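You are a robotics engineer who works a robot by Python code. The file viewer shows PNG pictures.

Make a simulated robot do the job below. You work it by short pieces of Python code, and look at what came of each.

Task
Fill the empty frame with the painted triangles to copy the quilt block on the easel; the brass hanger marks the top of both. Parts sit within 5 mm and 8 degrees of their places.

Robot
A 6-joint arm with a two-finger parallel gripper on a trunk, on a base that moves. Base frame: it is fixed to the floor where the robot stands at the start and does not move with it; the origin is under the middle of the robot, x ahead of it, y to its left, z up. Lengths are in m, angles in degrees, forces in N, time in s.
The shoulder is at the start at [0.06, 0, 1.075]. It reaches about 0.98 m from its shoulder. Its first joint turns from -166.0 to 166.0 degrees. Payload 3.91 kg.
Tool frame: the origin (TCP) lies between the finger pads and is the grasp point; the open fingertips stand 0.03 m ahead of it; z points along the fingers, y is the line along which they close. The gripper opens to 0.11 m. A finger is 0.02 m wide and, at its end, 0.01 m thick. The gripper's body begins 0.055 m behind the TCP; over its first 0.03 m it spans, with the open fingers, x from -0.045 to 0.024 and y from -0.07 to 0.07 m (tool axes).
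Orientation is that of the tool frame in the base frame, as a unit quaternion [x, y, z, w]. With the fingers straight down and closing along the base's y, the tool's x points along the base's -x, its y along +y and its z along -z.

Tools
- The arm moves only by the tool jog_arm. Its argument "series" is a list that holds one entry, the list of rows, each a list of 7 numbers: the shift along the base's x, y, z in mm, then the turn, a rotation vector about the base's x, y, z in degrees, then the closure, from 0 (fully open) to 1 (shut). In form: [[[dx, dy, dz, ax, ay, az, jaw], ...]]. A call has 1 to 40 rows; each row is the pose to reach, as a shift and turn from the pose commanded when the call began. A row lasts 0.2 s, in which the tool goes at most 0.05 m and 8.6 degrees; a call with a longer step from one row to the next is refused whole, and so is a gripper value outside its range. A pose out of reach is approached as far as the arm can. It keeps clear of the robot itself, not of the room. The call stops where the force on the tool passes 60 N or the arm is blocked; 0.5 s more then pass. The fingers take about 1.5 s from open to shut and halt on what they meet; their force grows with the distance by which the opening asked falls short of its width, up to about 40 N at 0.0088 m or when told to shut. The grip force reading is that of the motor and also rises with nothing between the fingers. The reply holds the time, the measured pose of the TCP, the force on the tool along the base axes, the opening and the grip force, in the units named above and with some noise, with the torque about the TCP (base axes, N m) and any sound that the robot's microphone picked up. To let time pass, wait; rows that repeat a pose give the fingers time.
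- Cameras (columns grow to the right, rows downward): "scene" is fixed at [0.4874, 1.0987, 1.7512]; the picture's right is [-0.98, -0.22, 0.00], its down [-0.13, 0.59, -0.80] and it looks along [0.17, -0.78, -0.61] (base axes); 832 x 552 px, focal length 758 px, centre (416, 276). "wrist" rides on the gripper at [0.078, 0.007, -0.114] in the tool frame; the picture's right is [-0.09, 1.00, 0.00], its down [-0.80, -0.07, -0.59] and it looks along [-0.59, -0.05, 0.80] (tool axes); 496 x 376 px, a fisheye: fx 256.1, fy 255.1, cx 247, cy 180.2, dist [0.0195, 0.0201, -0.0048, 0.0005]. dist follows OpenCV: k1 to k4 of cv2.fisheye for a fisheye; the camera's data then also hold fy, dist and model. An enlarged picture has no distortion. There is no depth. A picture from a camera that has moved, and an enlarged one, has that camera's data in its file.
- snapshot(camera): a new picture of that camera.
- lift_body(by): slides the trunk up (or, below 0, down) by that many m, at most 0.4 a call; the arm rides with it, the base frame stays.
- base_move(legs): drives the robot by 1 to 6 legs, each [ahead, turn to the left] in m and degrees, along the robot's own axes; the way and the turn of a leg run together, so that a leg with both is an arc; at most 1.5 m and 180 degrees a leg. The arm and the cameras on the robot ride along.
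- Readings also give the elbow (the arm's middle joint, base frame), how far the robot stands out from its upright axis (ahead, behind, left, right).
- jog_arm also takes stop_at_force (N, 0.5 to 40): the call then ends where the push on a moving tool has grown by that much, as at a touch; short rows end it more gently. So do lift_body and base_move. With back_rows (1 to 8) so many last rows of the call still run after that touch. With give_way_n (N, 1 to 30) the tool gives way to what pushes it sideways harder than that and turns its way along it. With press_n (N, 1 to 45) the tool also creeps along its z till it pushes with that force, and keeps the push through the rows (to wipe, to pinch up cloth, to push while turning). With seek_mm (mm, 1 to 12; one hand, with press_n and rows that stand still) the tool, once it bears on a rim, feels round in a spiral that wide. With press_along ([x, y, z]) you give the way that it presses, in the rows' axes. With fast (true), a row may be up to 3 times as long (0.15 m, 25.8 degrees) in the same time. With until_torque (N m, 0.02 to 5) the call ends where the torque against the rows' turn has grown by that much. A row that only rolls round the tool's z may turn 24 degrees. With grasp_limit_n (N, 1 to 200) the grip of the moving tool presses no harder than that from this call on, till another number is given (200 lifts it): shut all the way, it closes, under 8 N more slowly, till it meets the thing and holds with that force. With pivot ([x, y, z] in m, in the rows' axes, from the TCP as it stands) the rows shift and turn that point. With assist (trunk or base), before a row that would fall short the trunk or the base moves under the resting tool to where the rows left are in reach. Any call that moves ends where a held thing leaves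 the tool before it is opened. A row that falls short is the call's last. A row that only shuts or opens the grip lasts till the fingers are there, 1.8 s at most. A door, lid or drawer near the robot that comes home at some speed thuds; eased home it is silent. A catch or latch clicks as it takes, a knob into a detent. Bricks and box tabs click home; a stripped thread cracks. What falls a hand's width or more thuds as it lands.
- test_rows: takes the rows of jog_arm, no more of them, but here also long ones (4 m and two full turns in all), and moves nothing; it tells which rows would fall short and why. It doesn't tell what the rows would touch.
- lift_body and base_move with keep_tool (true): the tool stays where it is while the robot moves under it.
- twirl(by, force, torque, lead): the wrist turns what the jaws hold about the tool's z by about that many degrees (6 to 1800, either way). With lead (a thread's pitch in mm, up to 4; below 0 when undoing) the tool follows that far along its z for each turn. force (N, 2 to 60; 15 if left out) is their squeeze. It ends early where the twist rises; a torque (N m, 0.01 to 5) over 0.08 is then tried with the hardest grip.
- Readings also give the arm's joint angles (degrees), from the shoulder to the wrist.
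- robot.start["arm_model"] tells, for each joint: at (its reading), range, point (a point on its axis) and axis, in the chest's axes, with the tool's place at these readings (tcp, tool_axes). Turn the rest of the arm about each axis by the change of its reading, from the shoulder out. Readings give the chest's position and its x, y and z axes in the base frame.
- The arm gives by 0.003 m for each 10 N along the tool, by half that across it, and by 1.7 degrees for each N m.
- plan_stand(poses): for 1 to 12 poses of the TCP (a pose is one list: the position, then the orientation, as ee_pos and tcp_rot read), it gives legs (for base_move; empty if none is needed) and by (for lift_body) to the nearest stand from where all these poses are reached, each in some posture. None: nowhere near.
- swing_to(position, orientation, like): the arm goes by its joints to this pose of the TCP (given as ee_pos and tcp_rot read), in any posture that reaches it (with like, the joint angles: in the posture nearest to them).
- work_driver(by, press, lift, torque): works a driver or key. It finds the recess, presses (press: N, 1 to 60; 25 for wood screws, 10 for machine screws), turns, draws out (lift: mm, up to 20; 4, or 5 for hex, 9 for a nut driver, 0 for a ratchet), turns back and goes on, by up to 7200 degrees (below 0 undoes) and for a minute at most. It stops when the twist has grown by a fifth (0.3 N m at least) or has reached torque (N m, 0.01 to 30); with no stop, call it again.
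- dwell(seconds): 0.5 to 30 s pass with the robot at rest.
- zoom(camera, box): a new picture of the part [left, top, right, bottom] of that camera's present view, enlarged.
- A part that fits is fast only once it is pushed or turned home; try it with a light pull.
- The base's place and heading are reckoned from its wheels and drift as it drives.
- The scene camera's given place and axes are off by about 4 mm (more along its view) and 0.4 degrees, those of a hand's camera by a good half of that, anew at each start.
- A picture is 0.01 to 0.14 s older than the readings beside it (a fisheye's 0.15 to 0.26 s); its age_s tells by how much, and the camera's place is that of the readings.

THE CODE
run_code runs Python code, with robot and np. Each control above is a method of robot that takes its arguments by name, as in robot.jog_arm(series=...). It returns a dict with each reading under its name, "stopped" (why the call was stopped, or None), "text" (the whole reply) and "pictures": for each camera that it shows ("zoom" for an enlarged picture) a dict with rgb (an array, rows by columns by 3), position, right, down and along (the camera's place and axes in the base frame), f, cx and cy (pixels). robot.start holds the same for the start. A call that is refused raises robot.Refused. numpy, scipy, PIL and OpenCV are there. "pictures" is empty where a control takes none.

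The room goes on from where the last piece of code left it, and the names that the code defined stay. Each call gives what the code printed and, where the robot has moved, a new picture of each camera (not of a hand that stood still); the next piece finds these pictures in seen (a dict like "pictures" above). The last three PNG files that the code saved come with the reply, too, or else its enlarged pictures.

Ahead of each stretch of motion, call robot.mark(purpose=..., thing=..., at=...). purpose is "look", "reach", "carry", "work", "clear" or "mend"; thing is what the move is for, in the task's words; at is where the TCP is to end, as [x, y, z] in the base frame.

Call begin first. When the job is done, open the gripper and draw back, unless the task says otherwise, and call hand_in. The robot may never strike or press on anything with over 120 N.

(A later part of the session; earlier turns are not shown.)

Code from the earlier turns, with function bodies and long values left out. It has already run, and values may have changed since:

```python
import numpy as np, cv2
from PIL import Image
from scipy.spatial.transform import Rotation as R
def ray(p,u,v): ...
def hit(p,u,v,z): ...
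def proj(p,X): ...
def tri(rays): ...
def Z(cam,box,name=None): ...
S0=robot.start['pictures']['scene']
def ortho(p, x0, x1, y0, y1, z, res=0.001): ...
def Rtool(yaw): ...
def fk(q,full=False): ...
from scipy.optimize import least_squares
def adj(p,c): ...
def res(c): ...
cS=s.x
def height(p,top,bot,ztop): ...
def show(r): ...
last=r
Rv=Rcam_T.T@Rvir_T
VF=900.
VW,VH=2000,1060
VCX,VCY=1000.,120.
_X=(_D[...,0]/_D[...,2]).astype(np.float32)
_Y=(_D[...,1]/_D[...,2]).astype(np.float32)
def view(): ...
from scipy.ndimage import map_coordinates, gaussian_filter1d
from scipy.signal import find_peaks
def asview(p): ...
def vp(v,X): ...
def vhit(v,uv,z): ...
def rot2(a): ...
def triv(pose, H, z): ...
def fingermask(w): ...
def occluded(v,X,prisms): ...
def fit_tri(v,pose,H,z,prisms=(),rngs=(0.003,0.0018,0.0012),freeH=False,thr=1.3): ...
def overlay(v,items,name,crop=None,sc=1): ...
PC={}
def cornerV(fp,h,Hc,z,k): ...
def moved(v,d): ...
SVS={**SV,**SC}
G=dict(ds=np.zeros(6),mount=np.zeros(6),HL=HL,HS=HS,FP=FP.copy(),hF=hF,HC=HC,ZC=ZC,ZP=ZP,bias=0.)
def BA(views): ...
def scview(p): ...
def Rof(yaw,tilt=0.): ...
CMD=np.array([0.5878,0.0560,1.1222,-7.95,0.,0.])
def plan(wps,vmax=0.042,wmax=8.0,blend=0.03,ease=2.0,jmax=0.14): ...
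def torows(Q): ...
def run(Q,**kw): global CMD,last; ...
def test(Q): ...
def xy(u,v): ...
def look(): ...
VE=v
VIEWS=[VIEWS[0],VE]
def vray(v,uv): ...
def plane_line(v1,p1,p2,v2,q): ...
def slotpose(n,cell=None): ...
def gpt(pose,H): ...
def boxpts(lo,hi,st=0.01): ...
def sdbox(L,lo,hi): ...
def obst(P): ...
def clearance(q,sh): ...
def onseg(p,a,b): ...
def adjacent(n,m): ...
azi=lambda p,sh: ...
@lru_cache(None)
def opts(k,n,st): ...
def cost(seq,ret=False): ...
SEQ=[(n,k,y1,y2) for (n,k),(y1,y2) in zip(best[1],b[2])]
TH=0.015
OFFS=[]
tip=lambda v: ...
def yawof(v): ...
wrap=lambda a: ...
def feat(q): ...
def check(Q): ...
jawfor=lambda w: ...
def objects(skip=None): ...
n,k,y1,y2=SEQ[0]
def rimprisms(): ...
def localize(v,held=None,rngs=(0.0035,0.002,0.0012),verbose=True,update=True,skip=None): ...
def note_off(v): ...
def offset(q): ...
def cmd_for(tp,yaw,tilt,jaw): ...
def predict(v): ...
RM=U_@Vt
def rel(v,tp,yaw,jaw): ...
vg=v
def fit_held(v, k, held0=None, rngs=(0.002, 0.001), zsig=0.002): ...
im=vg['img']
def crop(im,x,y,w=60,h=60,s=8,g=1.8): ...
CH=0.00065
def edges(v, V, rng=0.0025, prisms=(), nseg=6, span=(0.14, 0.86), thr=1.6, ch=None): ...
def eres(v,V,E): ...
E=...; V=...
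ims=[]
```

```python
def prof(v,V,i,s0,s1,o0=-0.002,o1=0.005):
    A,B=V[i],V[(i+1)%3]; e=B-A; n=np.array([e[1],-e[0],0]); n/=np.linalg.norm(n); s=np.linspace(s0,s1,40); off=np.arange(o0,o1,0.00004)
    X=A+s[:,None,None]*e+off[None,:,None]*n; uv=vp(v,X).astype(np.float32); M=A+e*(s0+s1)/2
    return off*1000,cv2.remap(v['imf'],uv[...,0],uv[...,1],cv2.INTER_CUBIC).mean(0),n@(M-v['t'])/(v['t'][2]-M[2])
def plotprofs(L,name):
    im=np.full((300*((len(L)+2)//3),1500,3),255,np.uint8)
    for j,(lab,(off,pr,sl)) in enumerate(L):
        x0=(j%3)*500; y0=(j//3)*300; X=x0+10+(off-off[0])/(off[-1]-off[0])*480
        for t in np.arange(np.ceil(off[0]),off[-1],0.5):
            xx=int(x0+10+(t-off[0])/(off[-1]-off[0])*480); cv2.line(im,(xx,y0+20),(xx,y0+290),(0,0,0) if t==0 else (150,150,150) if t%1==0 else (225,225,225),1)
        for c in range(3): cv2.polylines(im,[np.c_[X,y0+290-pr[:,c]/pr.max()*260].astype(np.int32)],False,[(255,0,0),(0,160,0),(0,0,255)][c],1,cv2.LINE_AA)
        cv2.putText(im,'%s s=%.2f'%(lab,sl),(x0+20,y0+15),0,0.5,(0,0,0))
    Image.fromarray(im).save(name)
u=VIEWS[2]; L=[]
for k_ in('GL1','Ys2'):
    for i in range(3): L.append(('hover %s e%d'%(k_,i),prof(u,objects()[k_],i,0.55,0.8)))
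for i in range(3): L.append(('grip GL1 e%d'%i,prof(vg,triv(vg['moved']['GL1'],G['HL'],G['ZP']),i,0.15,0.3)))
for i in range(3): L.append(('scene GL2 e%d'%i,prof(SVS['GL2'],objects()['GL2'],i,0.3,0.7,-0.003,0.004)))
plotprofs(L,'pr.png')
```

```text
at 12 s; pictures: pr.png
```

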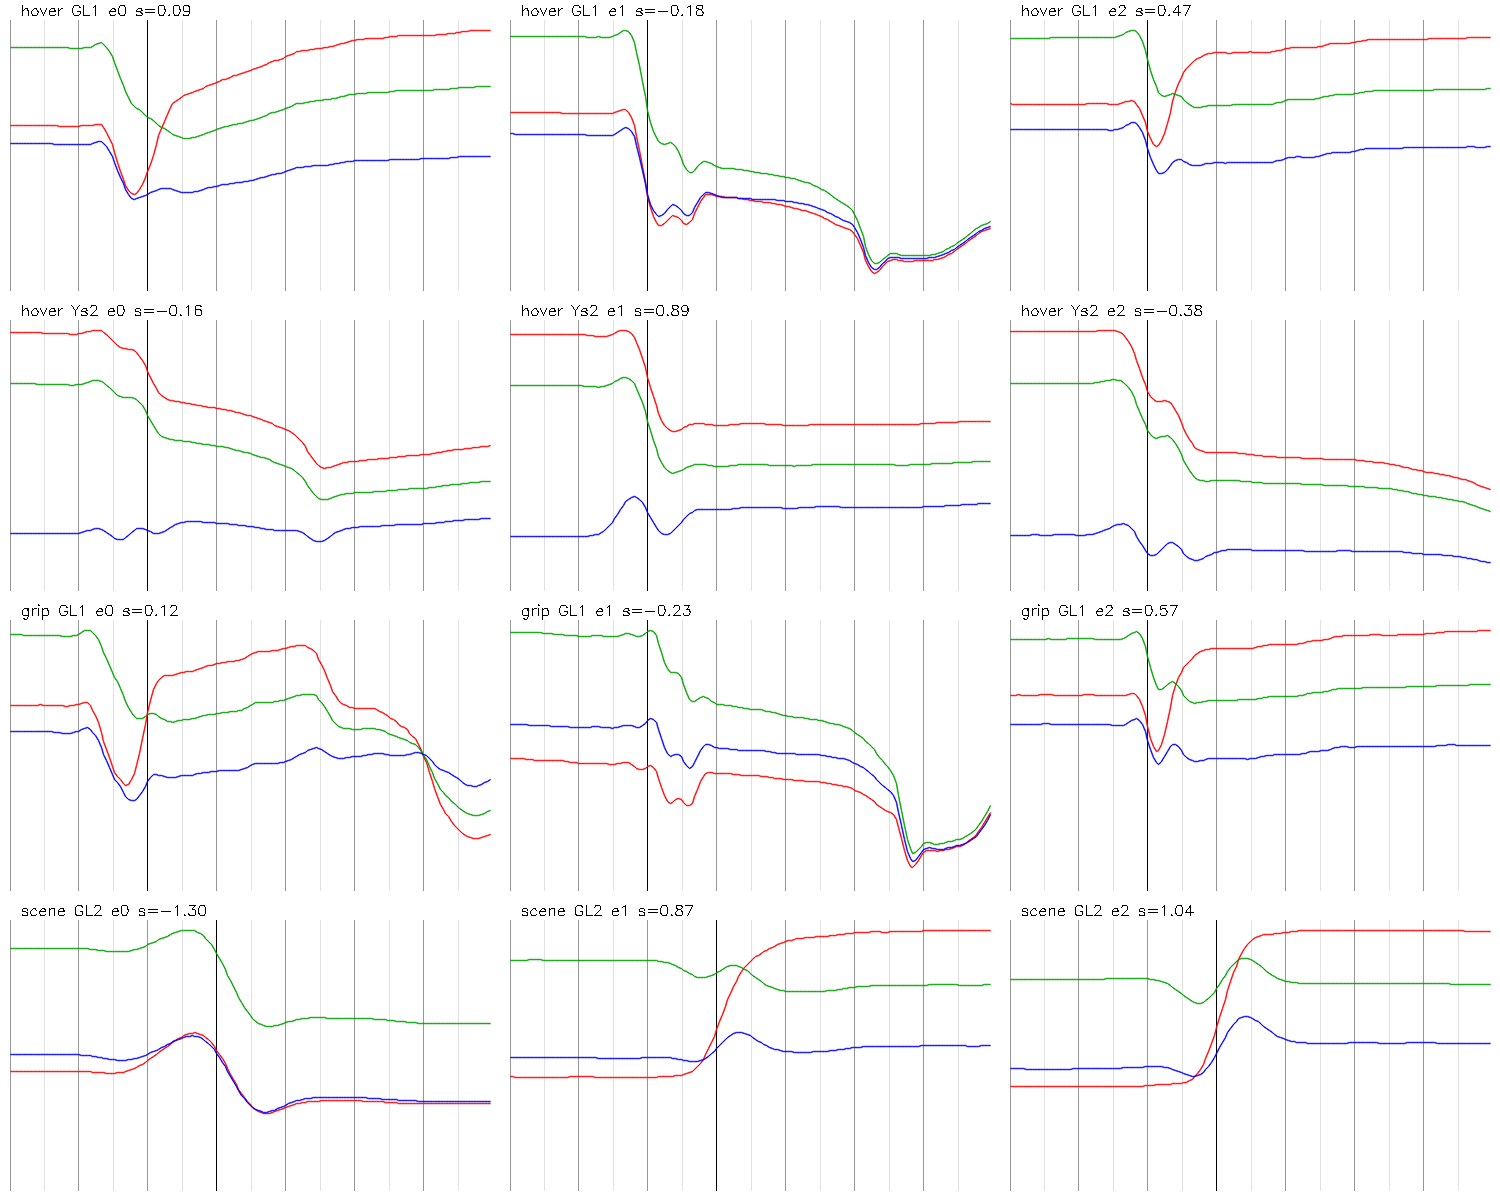

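```python
CH=0.00045
def edges(v,V,rng=0.0025,prisms=(),nseg=6,span=(0.14,0.86),thr=1.6):
    c=CH; out=[]
    if 'imf' not in v: v['imf']=v['img'].astype(np.float32)
    if 'ok' not in v: v['ok']=v['valid']&~fingermask(v['w']) if 'w' in v else v['valid']
    for i in range(len(V)):
        A,B=V[i],V[(i+1)%len(V)]; e=B-A; n=np.array([e[1],-e[0],0]); n/=np.linalg.norm(n)
        M=(A+B)/2; te=vp(v,B)-vp(v,A); te/=np.linalg.norm(te); dn=vp(v,M+n*0.001)-vp(v,M); sc=abs(dn[0]*te[1]-dn[1]*te[0])*1000
        ou=c*max(0,-n@(M-v['t'])/(v['t'][2]-M[2])); dl=c+ou
        step=0.33/sc; off=np.arange(-rng-c-3/sc,rng+ou+3/sc,step); bs=np.linspace(*span,nseg+1)
        for k in range(nseg):
            s=np.linspace(bs[k],bs[k+1],20); X=A+s[:,None,None]*e+off[None,:,None]*n; uv=vp(v,X)
            iu=np.round(uv).astype(int); h,w=v['ok'].shape
            if iu.min()<1 or iu[...,0].max()>w-2 or iu[...,1].max()>h-2: continue
            if not v['ok'][iu[...,1],iu[...,0]].all(): continue
            if len(prisms) and occluded(v,X[::19,::6],prisms).any(): continue
            pr=cv2.remap(v['imf'],uv[...,0].astype(np.float32),uv[...,1].astype(np.float32),cv2.INTER_CUBIC).mean(0)
            g=np.linalg.norm(gaussian_filter1d(pr,1.6,axis=0,order=1,mode='nearest'),axis=1)*3
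            pk,_=find_peaks(g,height=thr)
            pk=[j for j in pk if g[j]>=0.4*g[max(j-10,0):j+10].max() and g[j]>=0.07*g.max() and 4<j<len(g)-5]
            if not len(pk): continue
            pos=[off[j]+step*0.5*(g[j-1]-g[j+1])/(g[j-1]-2*g[j]+g[j+1]) for j in pk]
            sec=[p for p in pos[1:] if abs(p-pos[0]-dl)<max(0.4*dl,0.9/sc)] if sc>3500 else []
            if sec: oa=ob=((pos[0]+c)+(min(sec,key=lambda p:abs(p-pos[0]-dl))-ou))/2
            elif sc<3500: oa=ob=pos[0]-ou*0.4
            else: oa,ob=pos[0]-ou,pos[0]+c
            Pm=A+s.mean()*e; out.append((i,*vp(v,Pm+oa*n),*vp(v,Pm+ob*n),bool(sec)))
    return np.array(out).reshape(-1,6)
PC['GL1']['sig']=0.0002
for it_ in range(2):
    O=objects()
    for k_,sv in SVS.items(): sv['E']=edges(sv,O[k_],0.0012,thr=3)
    for u in VIEWS: u['obs']={k_:edges(u,O[k_],0.001) for k_ in u['obs']}
    BA(VIEWS)
    for p_ in PC.values(): p_['z']=G['ZP']
O=objects()
for k_,E in VIEWS[2]['obs'].items(): print(k_,eres(VIEWS[2],O[k_],E).round(2),E[:,5].astype(int))
OFFS.clear()
for u in VIEWS: note_off(u)
PC[k]['sig']=0.001; d=localize(vg,update=False); print(tip(vg).round(4),G['ZP'])
HELD=fit_held(vg,k,rngs=(0.002,0.001,0.001)); V,E=vg['helditem']; print(eres(vg,V,E).round(2),E[:,5])
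```

```text
view 0 rot [-0.05  0.25 -0.02] t [1.3 2.9 1.1]
view 1 rot [-0.14  0.2  -0.13] t [1.3 2.8 2.6]
view 2 rot [-0.12  0.32 -0.1 ] t [ 1.3  2.6 -0.1]
rms 1.16 {'ds': array([ 3.  , -2.48,  4.49, -1.83,  2.48,  7.15]), 'mount': array([-1.64,  3.98, -1.29,  1.28,  2.71,  1.17]), 'HL': np.float64(47.81), 'HS': np.float64(33.4), 'FP': array([ 719.69,  237.  , -266.2 ]), 'hF': np.float64(104.83), 'HC': np.float64(48.75), 'ZC': np.float64(822.7), 'ZP': np.float64(817.64), 'bias': np.float64(51.42)}
view 0 rot [-0.05  0.25 -0.01] t [1.4 2.9 1. ]
view 1 rot [-0.14  0.2  -0.13] t [1.3 2.9 2.5]
view 2 rot [-0.14  0.33 -0.09] t [ 1.3  2.6 -0.1]
rms 1.13 {'ds': array([ 2.95, -2.49,  4.39, -1.74,  2.55,  7.11]), 'mount': array([-1.7 ,  4.01, -1.21,  1.3 ,  2.7 ,  1.13]), 'HL': np.float64(47.81), 'HS': np.float64(33.42), 'FP': array([ 719.69,  237.01, -266.25]), 'hF': np.float64(104.83), 'HC': np.float64(48.75), 'ZC': np.float64(822.73), 'ZP': np.float64(817.67), 'bias': np.float64(55.96)}
GL1 [ 0.   -0.01 -0.02 -0.03 -0.05 -0.08  0.64  0.02 -0.04 -0.09 -0.13 -0.17
 -0.   -0.01 -0.05  0.02  0.04  0.02] [1 1 1 1 1 1 1 0 0 0 0 0 1 1 1 1 1 1]
Ys2 [-0.03 -0.08 -0.14  0.21  0.15  0.14  0.04  0.03  0.02  0.   -0.01 -0.03
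  0.19  0.1   0.09  0.16  0.15  0.12] [1 1 1 1 1 0 0 0 0 0 0 0 1 1 1 1 1 1]
Cs2 [-0.08 -0.46  0.03  0.04 -0.07 -0.12 -0.11 -0.15  0.02 -0.03 -0.06  0.12
  0.04 -0.84] [0 0 0 0 0 0 0 0 1 1 1 0 1 1]
  pose vs predicted: rot [-0.16  0.05 -0.32] tip mm [ 0.51 -0.11 -0.77]
   GL1 n13 mean0.03 sd0.07 d[1.05, 0.66, 0.05] | Ys2 n18 mean-0.02 sd0.08 d[-0.02, -0.01, 0.01]
[0.708  0.0027 0.8098] 0.8176712135007657
  held: n [4 9 9] res sd 0.07 grip depth 9.06 offset [-0.8  -0.05] yaw 0.29
[-0.02  0.13 -0.02  0.    0.06  0.05  0.05  0.04  0.04 -0.08 -0.11 -0.13
 -0.14 -0.06  0.   -0.05 -0.06  0.01  0.03  0.04  0.04  0.03] [1. 1. 1. 1. 1. 1. 1. 1. 1. 1. 1. 1. 1. 1. 1. 1. 1. 1. 1. 1. 1. 1.]
at 12 s; pictures: none, as the robot has not moved
```

```python
def sczoom(X):
    uv=proj(adj(S0,cS),X)[0]; x0=int(uv[0])-69; y0=int(uv[1])-46
    return scview(robot.zoom(camera='scene',box=[x0,y0,x0+138,y0+92])['pictures']['zoom'])
sv=sczoom(tip(vg)); V,E=vg['helditem']
Es=edges(sv,V,0.003,thr=3); print(Es[:,0],eres(sv,V,Es).round(2))
V2=triv(vg['moved']['GL1'],PC[k]['H'],G['ZP']); print(eres(sv,V2,Es).round(2))
def tipV(v,s,w): 
    Rt=v['R']@RM.T; return np.array([tip(v)+Rt@np.array([x,s*(w/2+y),z]) for x,y,z in [(-.01,0,0),(.01,0,0),(.01,0,-.02),(-.01,0,-.02)]])
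overlay(sv,[(V2,Es),(V2-[0,0,TH],None),(tipV(vg,1,0.049),None),(tipV(vg,-1,0.049),None)],'s.png',(250,100,600,420),3.5)
```

```text
[0. 0. 0. 0. 0. 0. 1. 1. 1. 1. 1. 1. 2. 2. 2. 2. 2. 2.] [-0.53 -0.48 -1.83 -0.47 -0.19 -0.51 -1.08 -1.11 -1.11 -1.01 -0.88 -0.82
  1.71  1.73  1.74  1.86  1.84  1.82]
[-0.    0.04 -1.32  0.03  0.31 -0.02  0.08  0.05  0.05  0.15  0.27  0.33
 -0.08 -0.05 -0.05  0.07  0.04  0.02]
at 12 s; pictures: s.png
```

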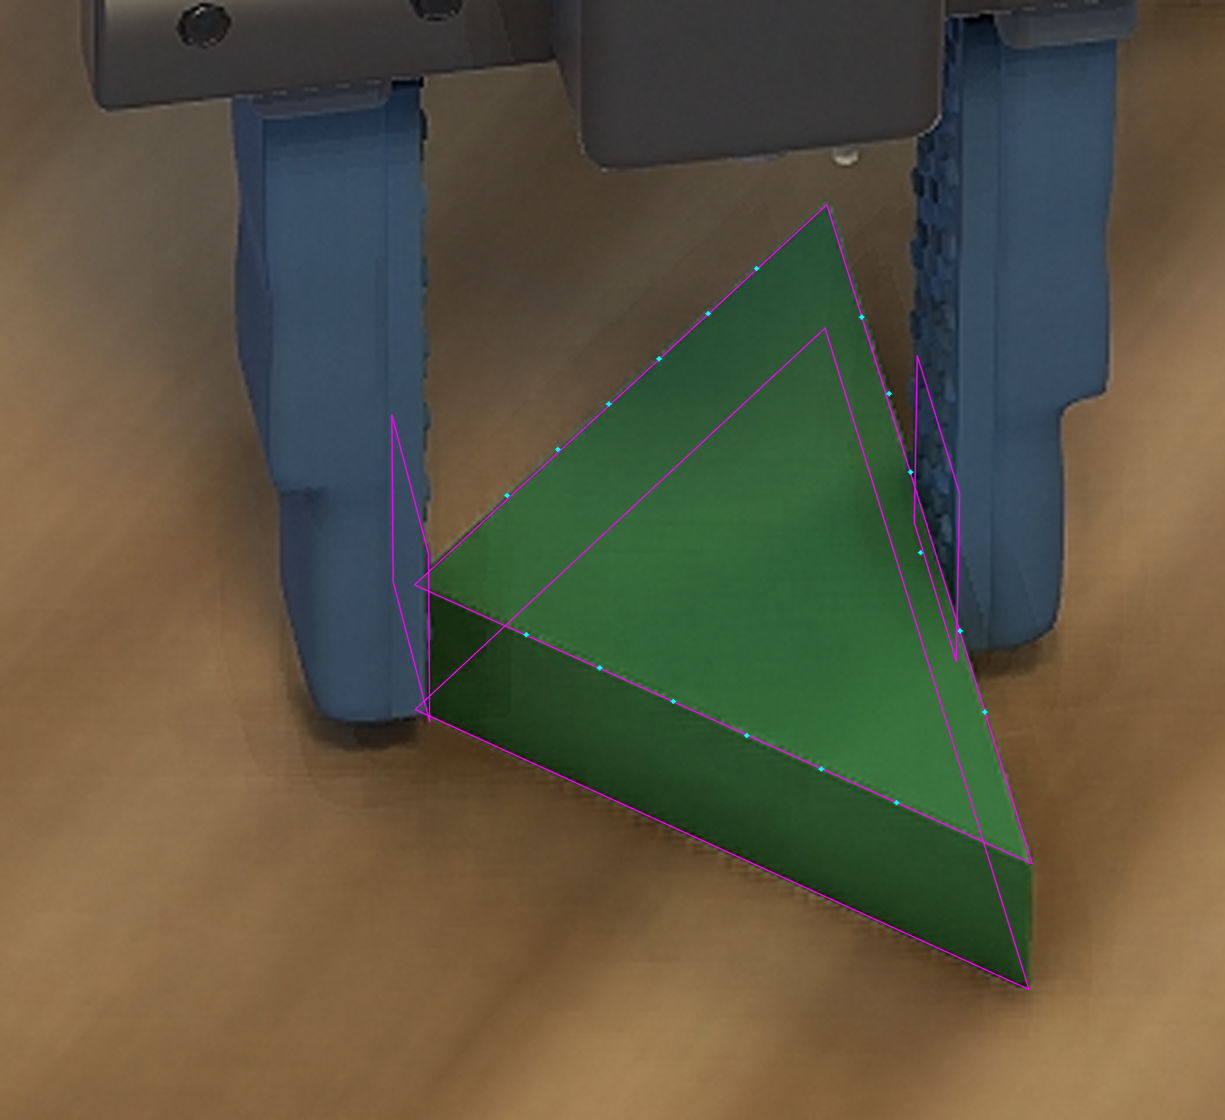

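```python
CELL=G['hF']/1.5; ZF=G['ZC']-0.010; ZT=ZF+TH
def handprisms(v):
    T_=tip(v); Rt=v['R']@RM.T; w=v['w']; P=[]
    def pr(x0,x1,y0,y1,z0,z1):
        c=T_-Rt[:,2]*(z0+min(z1,z0+0.04))/2; L=np.array([[x0,y0],[x0,y1],[x1,y1],[x1,y0]])@Rt[:2,:2].T+c[:2]
        if cv2.contourArea(L.astype(np.float32),True)<0: L=L[::-1]
        P.append((np.c_[L,np.full(4,T_[2]+z1)],T_[2]+z0))
    for s in(1,-1):
        a,b=sorted([s*(w/2-0.0005),s*(w/2+0.011)]); pr(-.0105,.0105,a,b,0,0.025)
        a,b=sorted([s*(w/2-0.0005),s*(w/2+0.017)]); pr(-.0115,.0115,a,b,0.02,0.09)
    pr(-.025,.025,-.062,.062,0.08,0.14); pr(-.048,-.02,-.022,.022,0.083,0.14); pr(-.04,.04,-.04,.04,0.13,0.28); pr(.03,.11,-.015,.03,0.125,0.18)
    return P
def piece_in(v,held):
    W=held@v['R'].T+v['t']; m=(W[0]+W[1])/2; return np.r_[m[:2],np.arctan2(*(W[2]-m)[1::-1]),W[:,2].mean()]
def fit_held(v,k,held0=None,rngs=(0.002,0.001,0.001),zsig=0.0006,scene=True):
    H=PC[k]['H']; x=np.r_[PC[k]['pose'],PC[k]['z'],0.13,0.05] if held0 is None else np.r_[piece_in(v,held0),0.13,0.05]; x0=x.copy()
    if scene and 'sv' not in v: v['sv']=sczoom(tip(v))
    sv=v.get('sv'); hp=handprisms(v)
    rob=lambda w:np.sign(w)*np.sqrt(np.log1p(w*w))
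    for rg in rngs:
        V=triv(x[:3],H,x[3]); E=edges(v,V,rg,nseg=10,span=(0.08,0.92)); Es=edges(sv,V,rg+0.0005,hp,nseg=8,span=(0.1,0.9),thr=3) if scene else np.zeros((0,6))
        def f(y):
            V=triv(y[:3],H,y[3])
            return np.r_[rob((eres(v,V,E)-y[4])/(rg*120)),0.6*rob((eres(sv,V,Es)-y[5])/(rg*150)) if len(Es) else [],(y-x0)/[0.002,0.002,0.03,zsig,0.06,0.05]]
        x=least_squares(f,x,x_scale='jac').x
    V=triv(x[:3],H,x[3]); rs=eres(v,V,E)-x[4]; T_=tip(v); Rt=rot2(np.radians(yawof(v))); r2=eres(sv,V,Es)-x[5] if len(Es) else np.zeros(1)
    print('  held: n',np.bincount(E[:,0].astype(int),minlength=3),np.bincount(Es[:,0].astype(int),minlength=3),'sd %.2f %.2f'%(1.48*np.median(abs(rs)),1.48*np.median(abs(r2))),'bias',x[4:].round(2),'depth %.2f'%((x[3]-T_[2])*1000),'offset',((gpt(x[:3],H)-T_[:2])@Rt*1000).round(2),'yaw %.2f'%((np.degrees(x[2])-yawof(v))%180-90))
    v['helditem']=(V,E); v['heldscene']=(V,Es); return (V-v['t'])@v['R']
HELD=fit_held(vg,k); PC[k]['where']='hand'
def place_cmd(v,held,pose,ztop,jaw):
    x=piece_in(v,held); dth=np.radians(wrap(np.degrees(pose[2]-x[2]))); T_=tip(v)
    q=v['cmd'].copy(); q[:2]+=pose[:2]-(T_[:2]+rot2(dth)@(x[:2]-T_[:2])); q[2]+=ztop-x[3]; q[3]+=np.degrees(dth); q[5]=jaw; return q
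def carry_plan(n,k,y2,held,pose=None,gap=0.006,via=None,ztop=None):
    pose=slotpose(n) if pose is None else pose; zt=(ZT+gap+TH) if ztop is None else ztop
    q=cmd_for(np.r_[gpt(pose,PC[k]['H']),zt-0.006],y2,CMD[4],CMD[5])
    for _ in range(2):
        u=dict(cmd=q); predict(u); q=place_cmd(u,held,pose,zt,CMD[5])
    up=CMD.copy(); up[2]=q[2]+0.022; dn=q.copy(); dn[2]+=0.022
    return plan([up]+(via or [])+[dn,q],blend=0.02),q
n,k,y1,y2=SEQ[0]
Q,q=carry_plan(n,k,y2,HELD)
if check(Q):
    robot.mark(purpose='carry',thing='large green triangle',at=[*map(float,q[:2]),float(q[2]-0.018)])
    r=run(Q); v=look(); v['w']=last['gripper_width']+0.0017
    d=localize(v,HELD); H2=fit_held(v,k,HELD)
    overlay(v,v['items']+[v['helditem']],'v.png',sc=0.8)
```

```text
held: n [4 9 9] [3 6 8] sd 0.07 0.17 bias [0.16 0.07] depth 7.87 offset [-0.14 -0.11] yaw 0.26
rows 14 min clearance 0.089 reach 0.46 0.536 roll -110.0 7.0
t 15.8 rows 14 stopped None err [ 2.4  3.  -2.3] [-0.16 -0.28  0.11] F [0.0, -0.5, -1.0] w 0.0474 15.1 q [-44.1, 41.3, 0.0, 102.9, -0.5, 35.7, 7.2] chest z 1.0756
   ["joints allow a turn about the tool's z of: [160.0, -180.0]"]
  pose vs predicted: rot [ 0.   -0.   -0.14] tip mm [1.82 0.36 0.06]
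   1 n7 mean-0.00 sd0.01
  held: n [ 4  9 10] [3 3 6] sd 0.03 1.59 bias [0.16 0.05] depth 7.80 offset [-0.15 -0.04] yaw 0.04
at 16 s; pictures: scene, wrist, v.png
```

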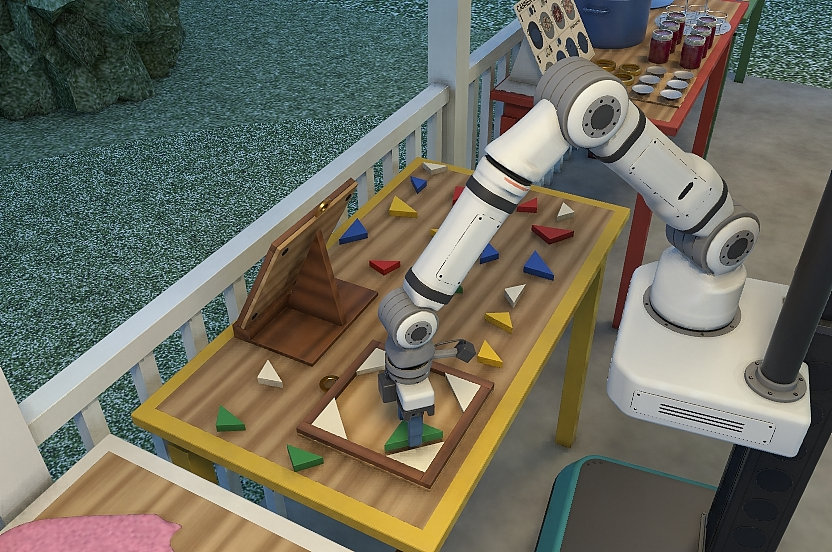

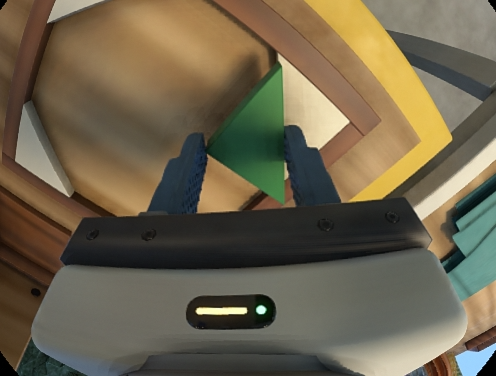

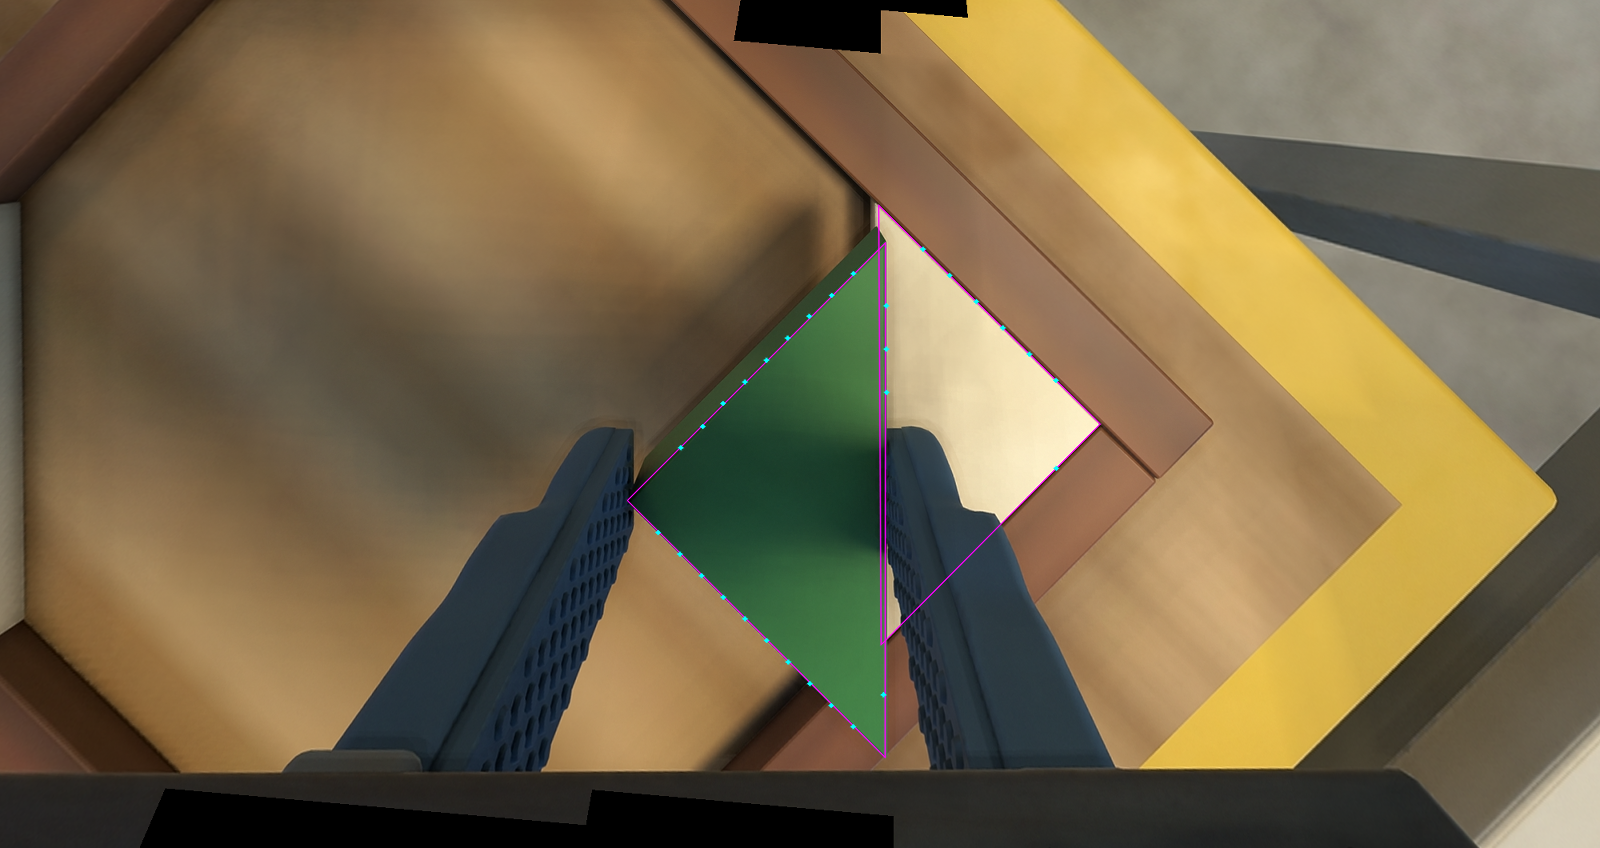

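```python
WF=420.; WW,WH=2000,660; WCX,WCY=1000.,220.
_uu,_vv=np.meshgrid(np.arange(WW),np.arange(WH))
_D=np.stack([(_uu-WCX)/WF,(_vv-WCY)/WF,np.ones_like(_uu,float)],-1)@Rv.T
_XW=(_D[...,0]/np.maximum(_D[...,2],1e-3)).astype(np.float32); _YW=(_D[...,1]/np.maximum(_D[...,2],1e-3)).astype(np.float32)
BOX=[[x,y,x+112,y+112] for y in (0,104) for x in (0,96,192,288,384)]+[[0,150,100,250],[396,110,496,210]]
def mosaic(tiles,X,Y,blur=0):
    acc=np.zeros(X.shape+(3,),np.float32); w=np.zeros(X.shape,np.float32)
    for p in tiles:
        H,W=p['rgb'].shape[:2]; mu=(X*p['f']+p['cx']-0.5).astype(np.float32); mv=(Y*p['f']+p['cy']-0.5).astype(np.float32)
        ww=np.clip(np.minimum(np.minimum(mu,W-1-mu),np.minimum(mv,H-1-mv))-1,0,30).astype(np.float32)
        im=cv2.GaussianBlur(p['rgb'],(0,0),blur) if blur else p['rgb']
        acc+=cv2.remap(im,np.clip(mu,-5,W+5),np.clip(mv,-5,H+5),cv2.INTER_CUBIC).astype(np.float32)*ww[...,None]; w+=ww
    return np.clip(acc/np.maximum(w,1e-6)[...,None],0,255).astype(np.uint8),w>0
def look():
    tiles=[robot.zoom(camera='wrist',box=bx)['pictures']['zoom'] for bx in BOX]; p=tiles[0]
    img,val=mosaic(tiles,_X,_Y); Rc=np.array([p['right'],p['down'],p['along']]).T; U_,_,Vt=np.linalg.svd(Rc); Rc=U_@Vt
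    v=dict(img=img,valid=val,R0=Rc@Rv,t0=np.array(p['position']),f=VF,cx=VCX,cy=VCY,w=last['gripper_width']+0.0017,cmd=CMD.copy(),read={k:last[k] for k in last if k!='pictures'})
    wi,wv=mosaic(tiles,_XW,_YW,0.5); yy,xx=np.mgrid[:WH,:WW]; mu=(xx-WCX)/WF*VF+VCX; mv=(yy-WCY)/WF*VF+VCY
    wv&=mv<950; wv&=cv2.erode((wi.max(2)>6).astype(np.uint8),np.ones((5,5)))>0
    wv&=~((mu>60)&(mu<VW-60)&(mv>40))
    v['wide']=dict(img=wi,valid=wv,f=WF,cx=WCX,cy=WCY); return v
MT=np.array([0.0013,0.0027,0.0005]); MR=np.radians([-0.10,0.25,-0.07])
def predict(v):
    q=v['cmd']; Rg=v['R0']@R.from_rotvec(MR).as_matrix(); Rc=Rof(q[3],q[4]).as_matrix()@RM
    d=R.from_matrix(Rg@Rc.T).as_rotvec(); v['R']=R.from_rotvec(d*0.5).as_matrix()@Rc; v['t']=v['t0']+v['R0']@MT
RM=np.mean([Rof(*u['cmd'][3:5]).as_matrix().T@u['R'] for u in VIEWS+[vg]],0); U_,_,Vt=np.linalg.svd(RM); RM=U_@Vt
rob=lambda w:np.sign(w)*np.sqrt(np.log1p(w*w))
def localize(v,hk=None,held=None,rngs=(0.0035,0.002,0.0012,0.001),update=True,hsig=(0.0006,0.0003),ontable=False):
    """joint fit of the hand camera, the pieces in view and the held piece hk"""
    predict(v); R0=v['R'].copy(); t0=v['t'].copy(); tp0=tip(v); d=np.zeros(6); wd=v['wide']
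    O={k:V for k,V in objects(hk).items() if np.linalg.norm(V.mean(0)[:2]-t0[:2])<0.3}
    P0={k:PC[k]['pose'].copy() for k in O if k in PC}; dp={k:np.zeros(3) for k in P0}; h=np.array([0,0,0,0,0.14,0.05]); bw=0.08
    def cam(d,b=v):
        Rn=R.from_rotvec(d[:3]).as_matrix()@R0; return dict(R=Rn,t=t0+d[3:6],f=b['f'],cx=b['cx'],cy=b['cy'])
    geo=lambda k,e: triv(P0[k]+e,PC[k]['H'],PC[k]['z']) if k in P0 else O[k]
    def hgeo(u,h):
        x=(np.r_[PC[hk]['pose'],PC[hk]['z']] if ontable else piece_in(u,held))+h[:4]; return triv(x[:3],PC[hk]['H'],x[3])
    if hk and 'sv' not in v: v['sv']=sczoom(tip(v))
    Eh=Es=np.zeros((0,6))
    for it,rg in enumerate(rngs):
        wd.update(cam(d,wd)); pr=[(geo(k,dp[k]),PC[k]['z']-TH) for k in P0]
        if hk:
            Vh=hgeo(v,h); Eh=edges(v,Vh,rg if ontable else min(rg,0.0015),nseg=10,span=(0.08,0.92)); Es=edges(v['sv'],Vh,rg+0.0005,handprisms(v),nseg=8,span=(0.1,0.9),thr=3); pr.append((Vh,Vh[0,2]-TH))
        obs={k:(edges(v,geo(k,dp.get(k)),rg,pr,span=(0.08,0.92),nseg=7),edges(wd,geo(k,dp.get(k)),rg,pr,thr=3)) for k in O}
        obs={k:E for k,E in obs.items() if len(E[0])+len(E[1])>=3}; fk_=[k for k in obs if k in P0]; s_=rg*(300 if it==0 else 120)
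        def f(x):
            u=cam(x); uw=cam(x,wd); r=[x[:2]/np.radians(0.15),[x[2]/np.radians(0.3)],x[3:6]/0.0012,[(x[12]-0.08)/0.07]]
            r.append((x[6:12]-[0,0,0,0,0.14,0.05])/[hsig[0],hsig[0],hsig[0]*20,hsig[1],0.06,0.05])
            if hk:
                V=hgeo(u,x[6:12]); r+=[rob((eres(u,V,Eh)-x[10])/s_),0.7*rob((eres(v['sv'],V,Es)-x[11])/(s_*1.2))]
            for k,(E,Ew) in obs.items():
                e=x[13+3*fk_.index(k):][:3] if k in P0 else None
                if e is not None: r.append(e/(PC[k]['sig']*np.array([1,1,25])))
                V=geo(k,e); r+=[rob((eres(u,V,E)-x[12])/s_),0.7*rob(eres(uw,V,Ew)/(s_*1.5))]
            return np.concatenate(r)
        x=least_squares(f,np.r_[d,h,bw,np.concatenate([dp[k] for k in fk_]) if fk_ else []],x_scale='jac',max_nfev=25).x; d=x[:6]; h=x[6:12]; bw=x[12]
        for i,k in enumerate(fk_): dp[k]=x[13+3*i:16+3*i]
        v.update(cam(d))
    wd.update(cam(d,wd)); sd=lambda e:1.48*np.median(abs(e)) if len(e) else 0
    v['items']=[(geo(k,dp.get(k)),E[0]) for k,E in obs.items()]; wd['items']=[(geo(k,dp.get(k)),E[1]) for k,E in obs.items()]
    print('  cam vs given: rot',np.degrees(d[:3]).round(2),'mm',(d[3:]*1000).round(2),'bias %.2f'%bw,'tip',tip(v).round(4))
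    print('  ',' | '.join('%s n%d+%d sd%.2f/%.2f%s'%(k,len(E),len(Ew),sd(eres(v,geo(k,dp.get(k)),E)-bw),sd(eres(wd,geo(k,dp.get(k)),Ew)),' d%s'%np.round(dp[k]*[1000,1000,57.3],2).tolist() if k in P0 and abs(dp[k]*[1000,1000,25]).max()>0.12 else '') for k,(E,Ew) in obs.items()))
    if update:
        for k in fk_:
            cnt=np.bincount(obs[k][0][:,0].astype(int),minlength=3)
            if (cnt>=2).sum()>=2 and cnt.sum()>=8: PC[k]['pose']=P0[k]+dp[k]; PC[k]['sig']=0.00012
    if hk:
        V=hgeo(v,h); v['items'].append((V,Eh)); v['sv']['items']=[(V,Es)]; hn=(V-v['t'])@v['R']; x=piece_in(v,hn); T_=tip(v)
        print('  held n',np.bincount(Eh[:,0].astype(int),minlength=3),np.bincount(Es[:,0].astype(int),minlength=3),'sd %.2f/%.2f'%(sd(eres(v,V,Eh)-h[4]),sd(eres(v['sv'],V,Es)-h[5])),'bias',h[4:].round(2),'depth %.2f'%((x[3]-T_[2])*1000),'offset',((gpt(x[:3],PC[hk]['H'])-T_[:2])@rot2(np.radians(yawof(v)))*1000).round(2),'yaw %.2f'%((np.degrees(x[2])-yawof(v))%180-90))
        return hn
def sheet(v,name='v.png'):
    overlay(v,v['items'],'_a.png',(200,40,1800,980),0.75); a=np.array(Image.open('_a.png'))
    overlay(v['wide'],v['wide']['items'],'_b.png',None,0.6); b=np.array(Image.open('_b.png')); im=np.vstack([a,b])
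    if 'sv' in v:
        overlay(v['sv'],v['sv']['items'],'_c.png',(236,60,596,480),1.2); c=np.array(Image.open('_c.png')); im=np.hstack([im,np.vstack([c,np.zeros((len(im)-len(c),c.shape[1],3),np.uint8)])])
    import os; [os.remove(f_) for f_ in('_a.png','_b.png','_c.png') if os.path.exists(f_)]
    Image.fromarray(im).save(name)
v=look(); H2=localize(v,k,HELD); sheet(v)
x=piece_in(v,H2); sp=slotpose(n); print('piece - place (mm, deg)',((x[:3]-sp)*[1000,1000,57.3]).round(2),'bottom over floor',(x[3]-TH-ZF)*1000)
```

```text
cam vs given: rot [-0.06 -0.09 -0.11] mm [-0.89 -0.3  -1.21] bias 0.09 tip [0.6849 0.3029 0.8394]
   1 n7+0 sd0.02/0.00 | 2 n0+18 sd0.00/0.08 | 3 n0+18 sd0.00/0.06
  held n [ 4  9 10] [3 3 6] sd 0.04/0.21 bias [0.15 0.02] depth 7.95 offset [-0.25 -0.04] yaw 0.15
piece - place (mm, deg) [  2.01   1.35 359.68] bottom over floor 19.659589838942114
at 16 s; pictures: v.png
```

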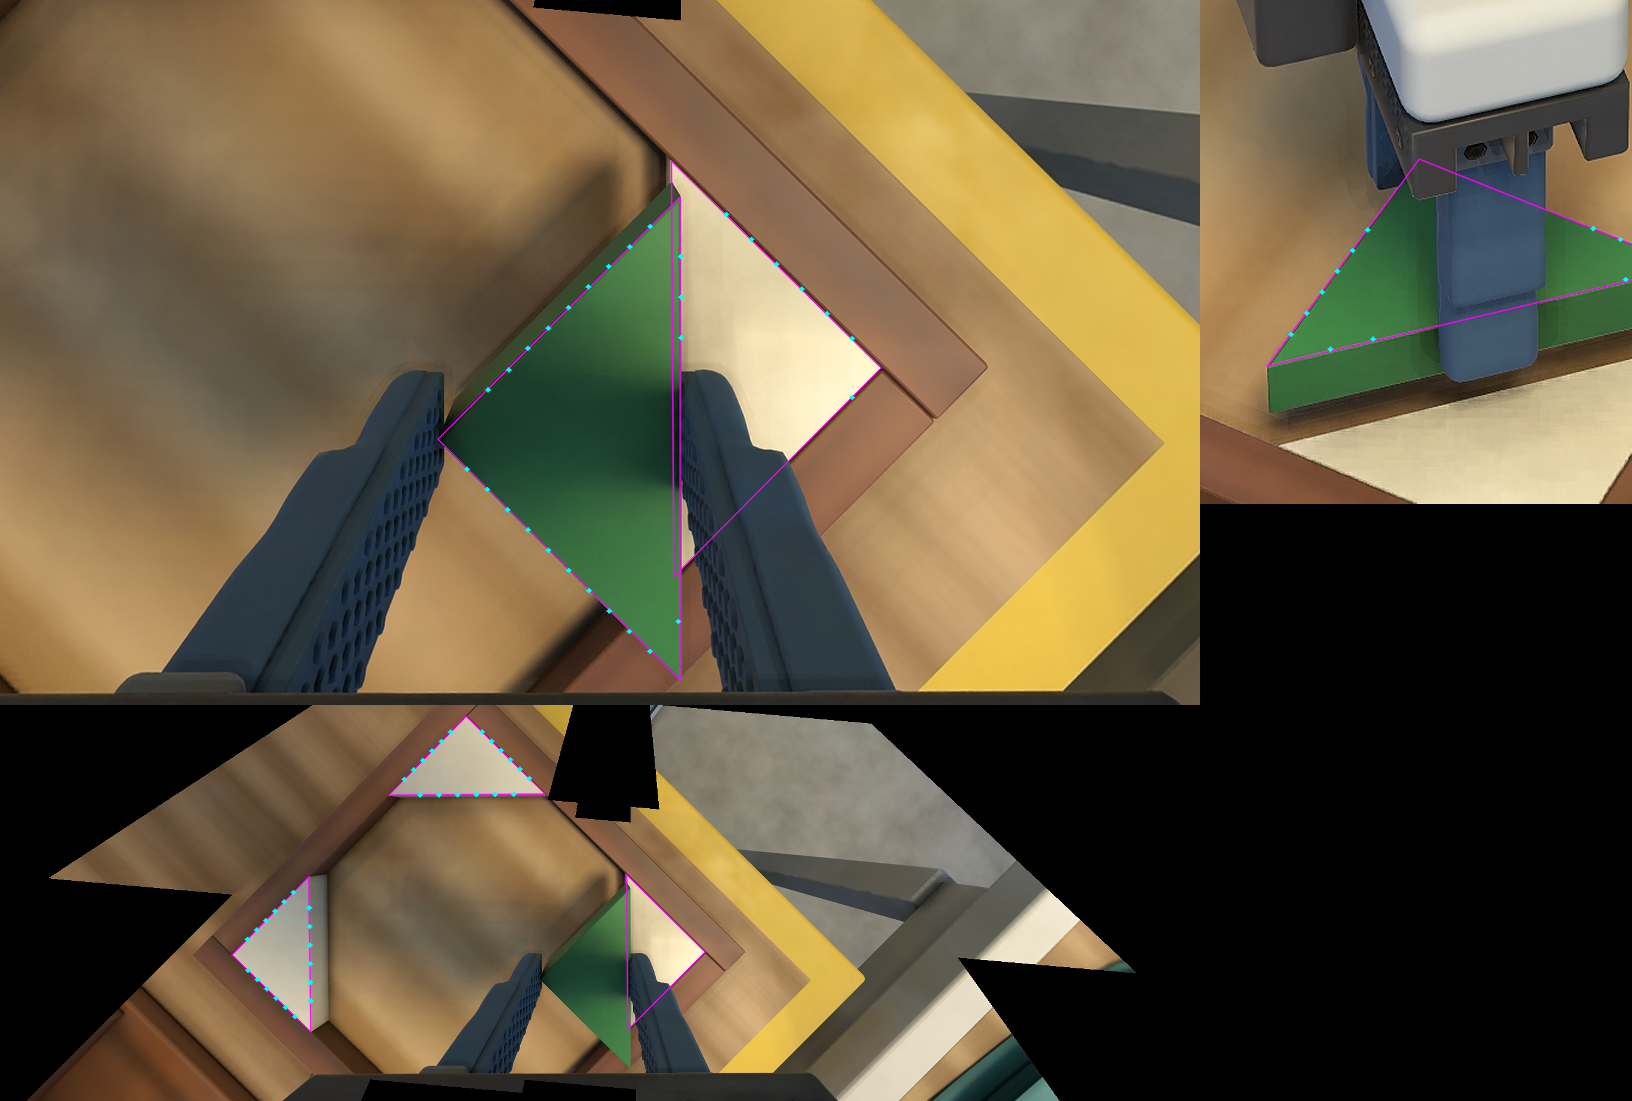

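```python
def sep(A,B):
    # signed gap between convex ccw polygons (largest separating-axis gap)
    best=-1e9
    for P,Q_ in((A,B),(B,A)):
        e=np.roll(P,-1,0)-P; n=np.c_[e[:,1],-e[:,0]]/np.linalg.norm(e,axis=1)[:,None]
        best=max(best,(((Q_[None]-P[:,None])*n[:,None]).sum(2)).min(1).max())
    return best
def inframe():
    O={k:(triv(pc['pose'],pc['H'],0)[:,:2],ZT) for k,pc in PC.items() if pc['where']=='frame'}
    O.update({'c%d'%k:(cornerV(G['FP'],G['hF'],G['HC'],0,k)[:,:2],G['ZC']) for k in range(4)})
    O.update({'rim%d'%k:(P[:,:2],G['ZC']) for k,(P,_) in enumerate(rimprisms())}); return O
def gaps(pose,H,lim=0.004):
    A=triv(pose,H,0)[:,:2]; return {k:round(g*1000,2) for k,(B,_) in inframe().items() for g in [sep(A,B)] if g<lim}
def entry(pose,H,want=0.0018,maxoff=0.0022):
    O=[B for B,_ in inframe().values() if sep(triv(pose,H,0)[:,:2],B)<0.006]; best=(-1,None)
    for dx in np.arange(-maxoff,maxoff+1e-6,0.0001):
        for dy in np.arange(-maxoff,maxoff+1e-6,0.0001):
            if np.hypot(dx,dy)>maxoff: continue
            p=pose+[dx,dy,0]; A=triv(p,H,0)[:,:2]; c=min([want]+[sep(A,B) for B in O]); sc=c-0.12*np.hypot(dx,dy)
            if sc>best[0]: best=(sc,p,c)
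    return best[1],best[2]
def floor_for(pose,H,depth):
    # height of the piece's top at release
    zt=ZT+0.0004
    for lo,hi in((-0.0165,-0.0002),(H+0.0002,H+0.0165)):
        A=np.array([[lo,-.0125],[hi,-.0125],[hi,.0125],[lo,.0125]])@rot2(pose[2]).T+pose[:2]
        for B,z in inframe().values():
            if sep(A,B)<0: zt=max(zt,z+0.0012+depth)
    return zt
def descend(v,k,held,pose):
    H=PC[k]['H']; x=piece_in(v,held); depth=x[3]-tip(v)[2]; ep,c=entry(pose,H); zt=floor_for(pose,H,depth)
    q=place_cmd(v,held,ep,zt,CMD[5]); print('  entry offset',((ep-pose)[:2]*1000).round(1),'clearance %.2f'%(c*1000),'drop %.1f'%((zt-ZT)*1000),'move',((q-CMD)[:4]*[1000,1000,1000,1]).round(2))
    a=q.copy(); a[2]=CMD[2]-0.0012; b=a.copy(); b[2]=CMD[2]-0.003
    m=int(np.ceil((b[2]-q[2])/0.0045)); Q=np.vstack([a,b]+[b+(q-b)*(i+1)/m for i in range(m)])
    return Q,ep,zt
def report(v,k,held,pose,zt):
    x=piece_in(v,held); e=(x[:3]-pose)*[1000,1000,57.296]; e[2]=wrap(e[2]); print('  piece - aim',e.round(2),'z %.2f'%((x[3]-zt)*1000),'gaps',gaps(x[:3],PC[k]['H'])); return e
HELD=H2; Q,ep,zt=descend(v,k,HELD,sp)
r=run(Q,stop_at_force=5); v=look(); HELD=localize(v,k,HELD); e=report(v,k,HELD,ep,zt); sheet(v)
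```

```text
entry offset [ 0.3 -0.4] clearance 1.80 drop 4.1 move [ -1.58  -1.68 -15.51   0.35]
t 17.2 rows 5 stopped None err [ 1.4  1.  -1.9] [-0.3  -0.2  -0.13] F [-0.8, 0.0, -0.5] w 0.0474 15.8 q [-44.0, 42.3, 0.0, 103.7, -0.5, 33.9, 7.1] chest z 1.0755
   ["joints allow a turn about the tool's z of: [160.0, -180.0]"]
  cam vs given: rot [-0.14 -0.07 -0.35] mm [-1.61 -0.58 -0.04] bias 0.13 tip [0.6821 0.2993 0.827 ]
   1 n8+0 sd0.03/0.00 | 2 n0+18 sd0.00/0.15 | 3 n0+18 sd0.00/0.12
  held n [ 4  9 10] [3 3 6] sd 0.04/0.57 bias [0.14 0.02] depth 7.81 offset [-0.13 -0.03] yaw 0.17
  piece - aim [-0.99 -1.75 -0.39] z 2.94 gaps {'c1': np.float64(2.54), 'rim2': np.float64(1.28)}
at 17 s; pictures: scene, wrist, v.png
```

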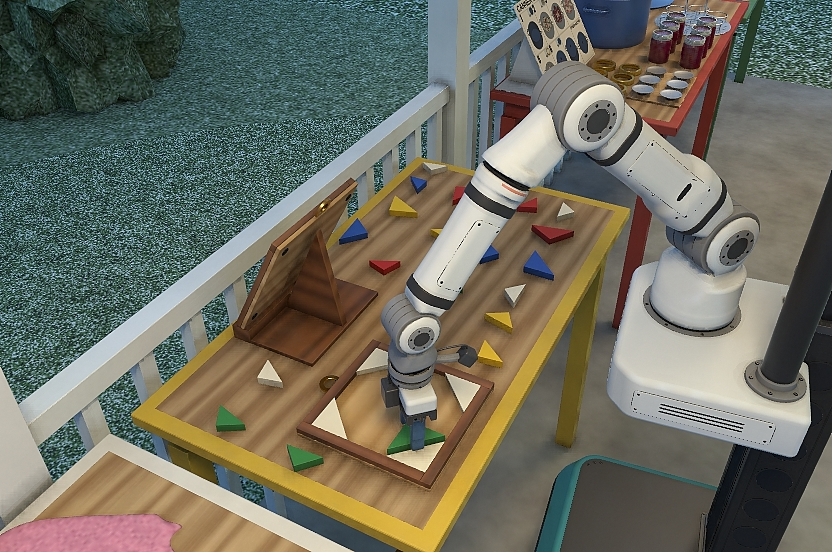

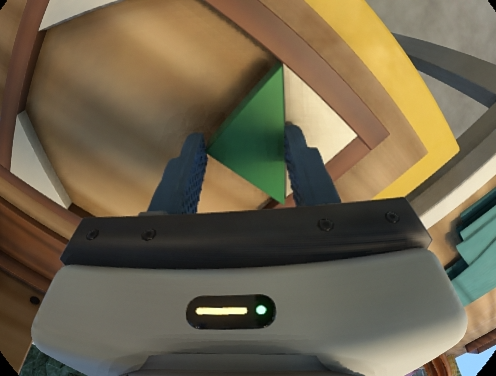

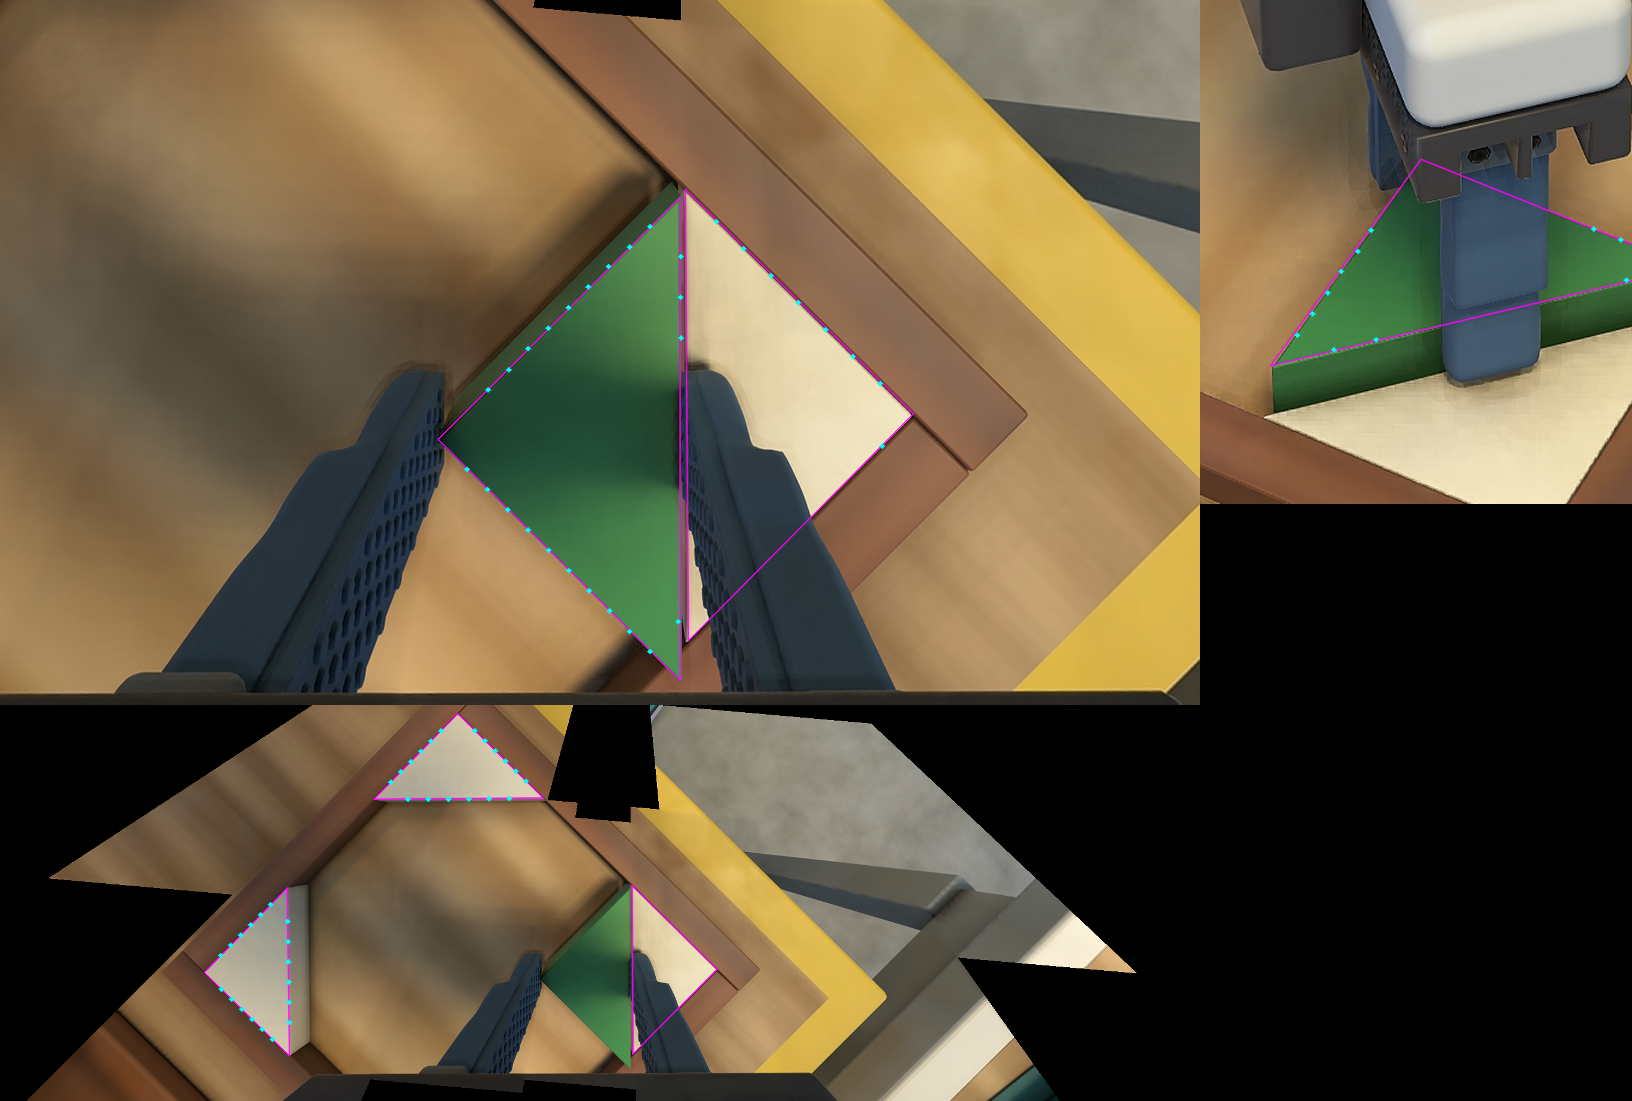

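```python
r=robot.snapshot(camera='wrist'); print({k_:x_ for k_,x_ in r['pictures']['wrist'].items() if k_ in('position','age_s')},last['pictures']['wrist']['position'],last['pictures']['wrist']['age_s'])
v1=v; v=look(); print('change',np.abs(v['img'].astype(float)-v1['img']).mean(), v['t0']-v1['t0']); H3=localize(v,k,HELD); e=report(v,k,H3,ep,zt)
df=np.abs(v['img'].astype(float)-v1['img']).max(2); Image.fromarray(np.clip(df*4,0,255).astype(np.uint8)).resize((1000,530)).save('d.png')
```

```text
Traceback (most recent call last):
  File "code38", line 2, in <module>
    r=robot.snapshot(camera='wrist'); print({k_:x_ for k_,x_ in r['pictures']['wrist'].items() if k_ in('position','age_s')},last['pictures']['wrist']['position'],last['pictures']['wrist']['age_s'])
                                                                                                                             ~~~~~~~~~~~~~~~~^^^^^^^^^
KeyError: 'wrist'
at 17 s; pictures: none, as the robot has not moved
```

```python
r=robot.snapshot(camera='wrist'); print({k_:x_ for k_,x_ in r['pictures']['wrist'].items() if k_ in('position','age_s')})
v1=v; v=look(); print('change',np.abs(v['img'].astype(float)-v1['img']).mean(), v['t0']-v1['t0']); H3=localize(v,k,HELD); e=report(v,k,H3,ep,zt)
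df=np.abs(v['img'].astype(float)-v1['img']).max(2); Image.fromarray(np.clip(df*4,0,255).astype(np.uint8)).resize((1000,530)).save('d.png')
```

```text
{'position': array([0.612 , 0.2677, 0.9684]), 'age_s': 0.187}
change 5.736191509433962 [0. 0. 0.]
  cam vs given: rot [-0.13 -0.07 -0.35] mm [-1.63 -0.63 -0.04] bias 0.13 tip [0.6821 0.2993 0.827 ]
   1 n8+0 sd0.03/0.00 | 2 n0+18 sd0.00/0.16 | 3 n0+18 sd0.00/0.12
  held n [ 4  9 10] [3 3 6] sd 0.04/0.58 bias [0.15 0.02] depth 7.77 offset [-0.11 -0.04] yaw 0.17
  piece - aim [-0.98 -1.76 -0.38] z 2.91 gaps {'c1': np.float64(2.56), 'rim2': np.float64(1.3)}
at 17 s; pictures: d.png
```

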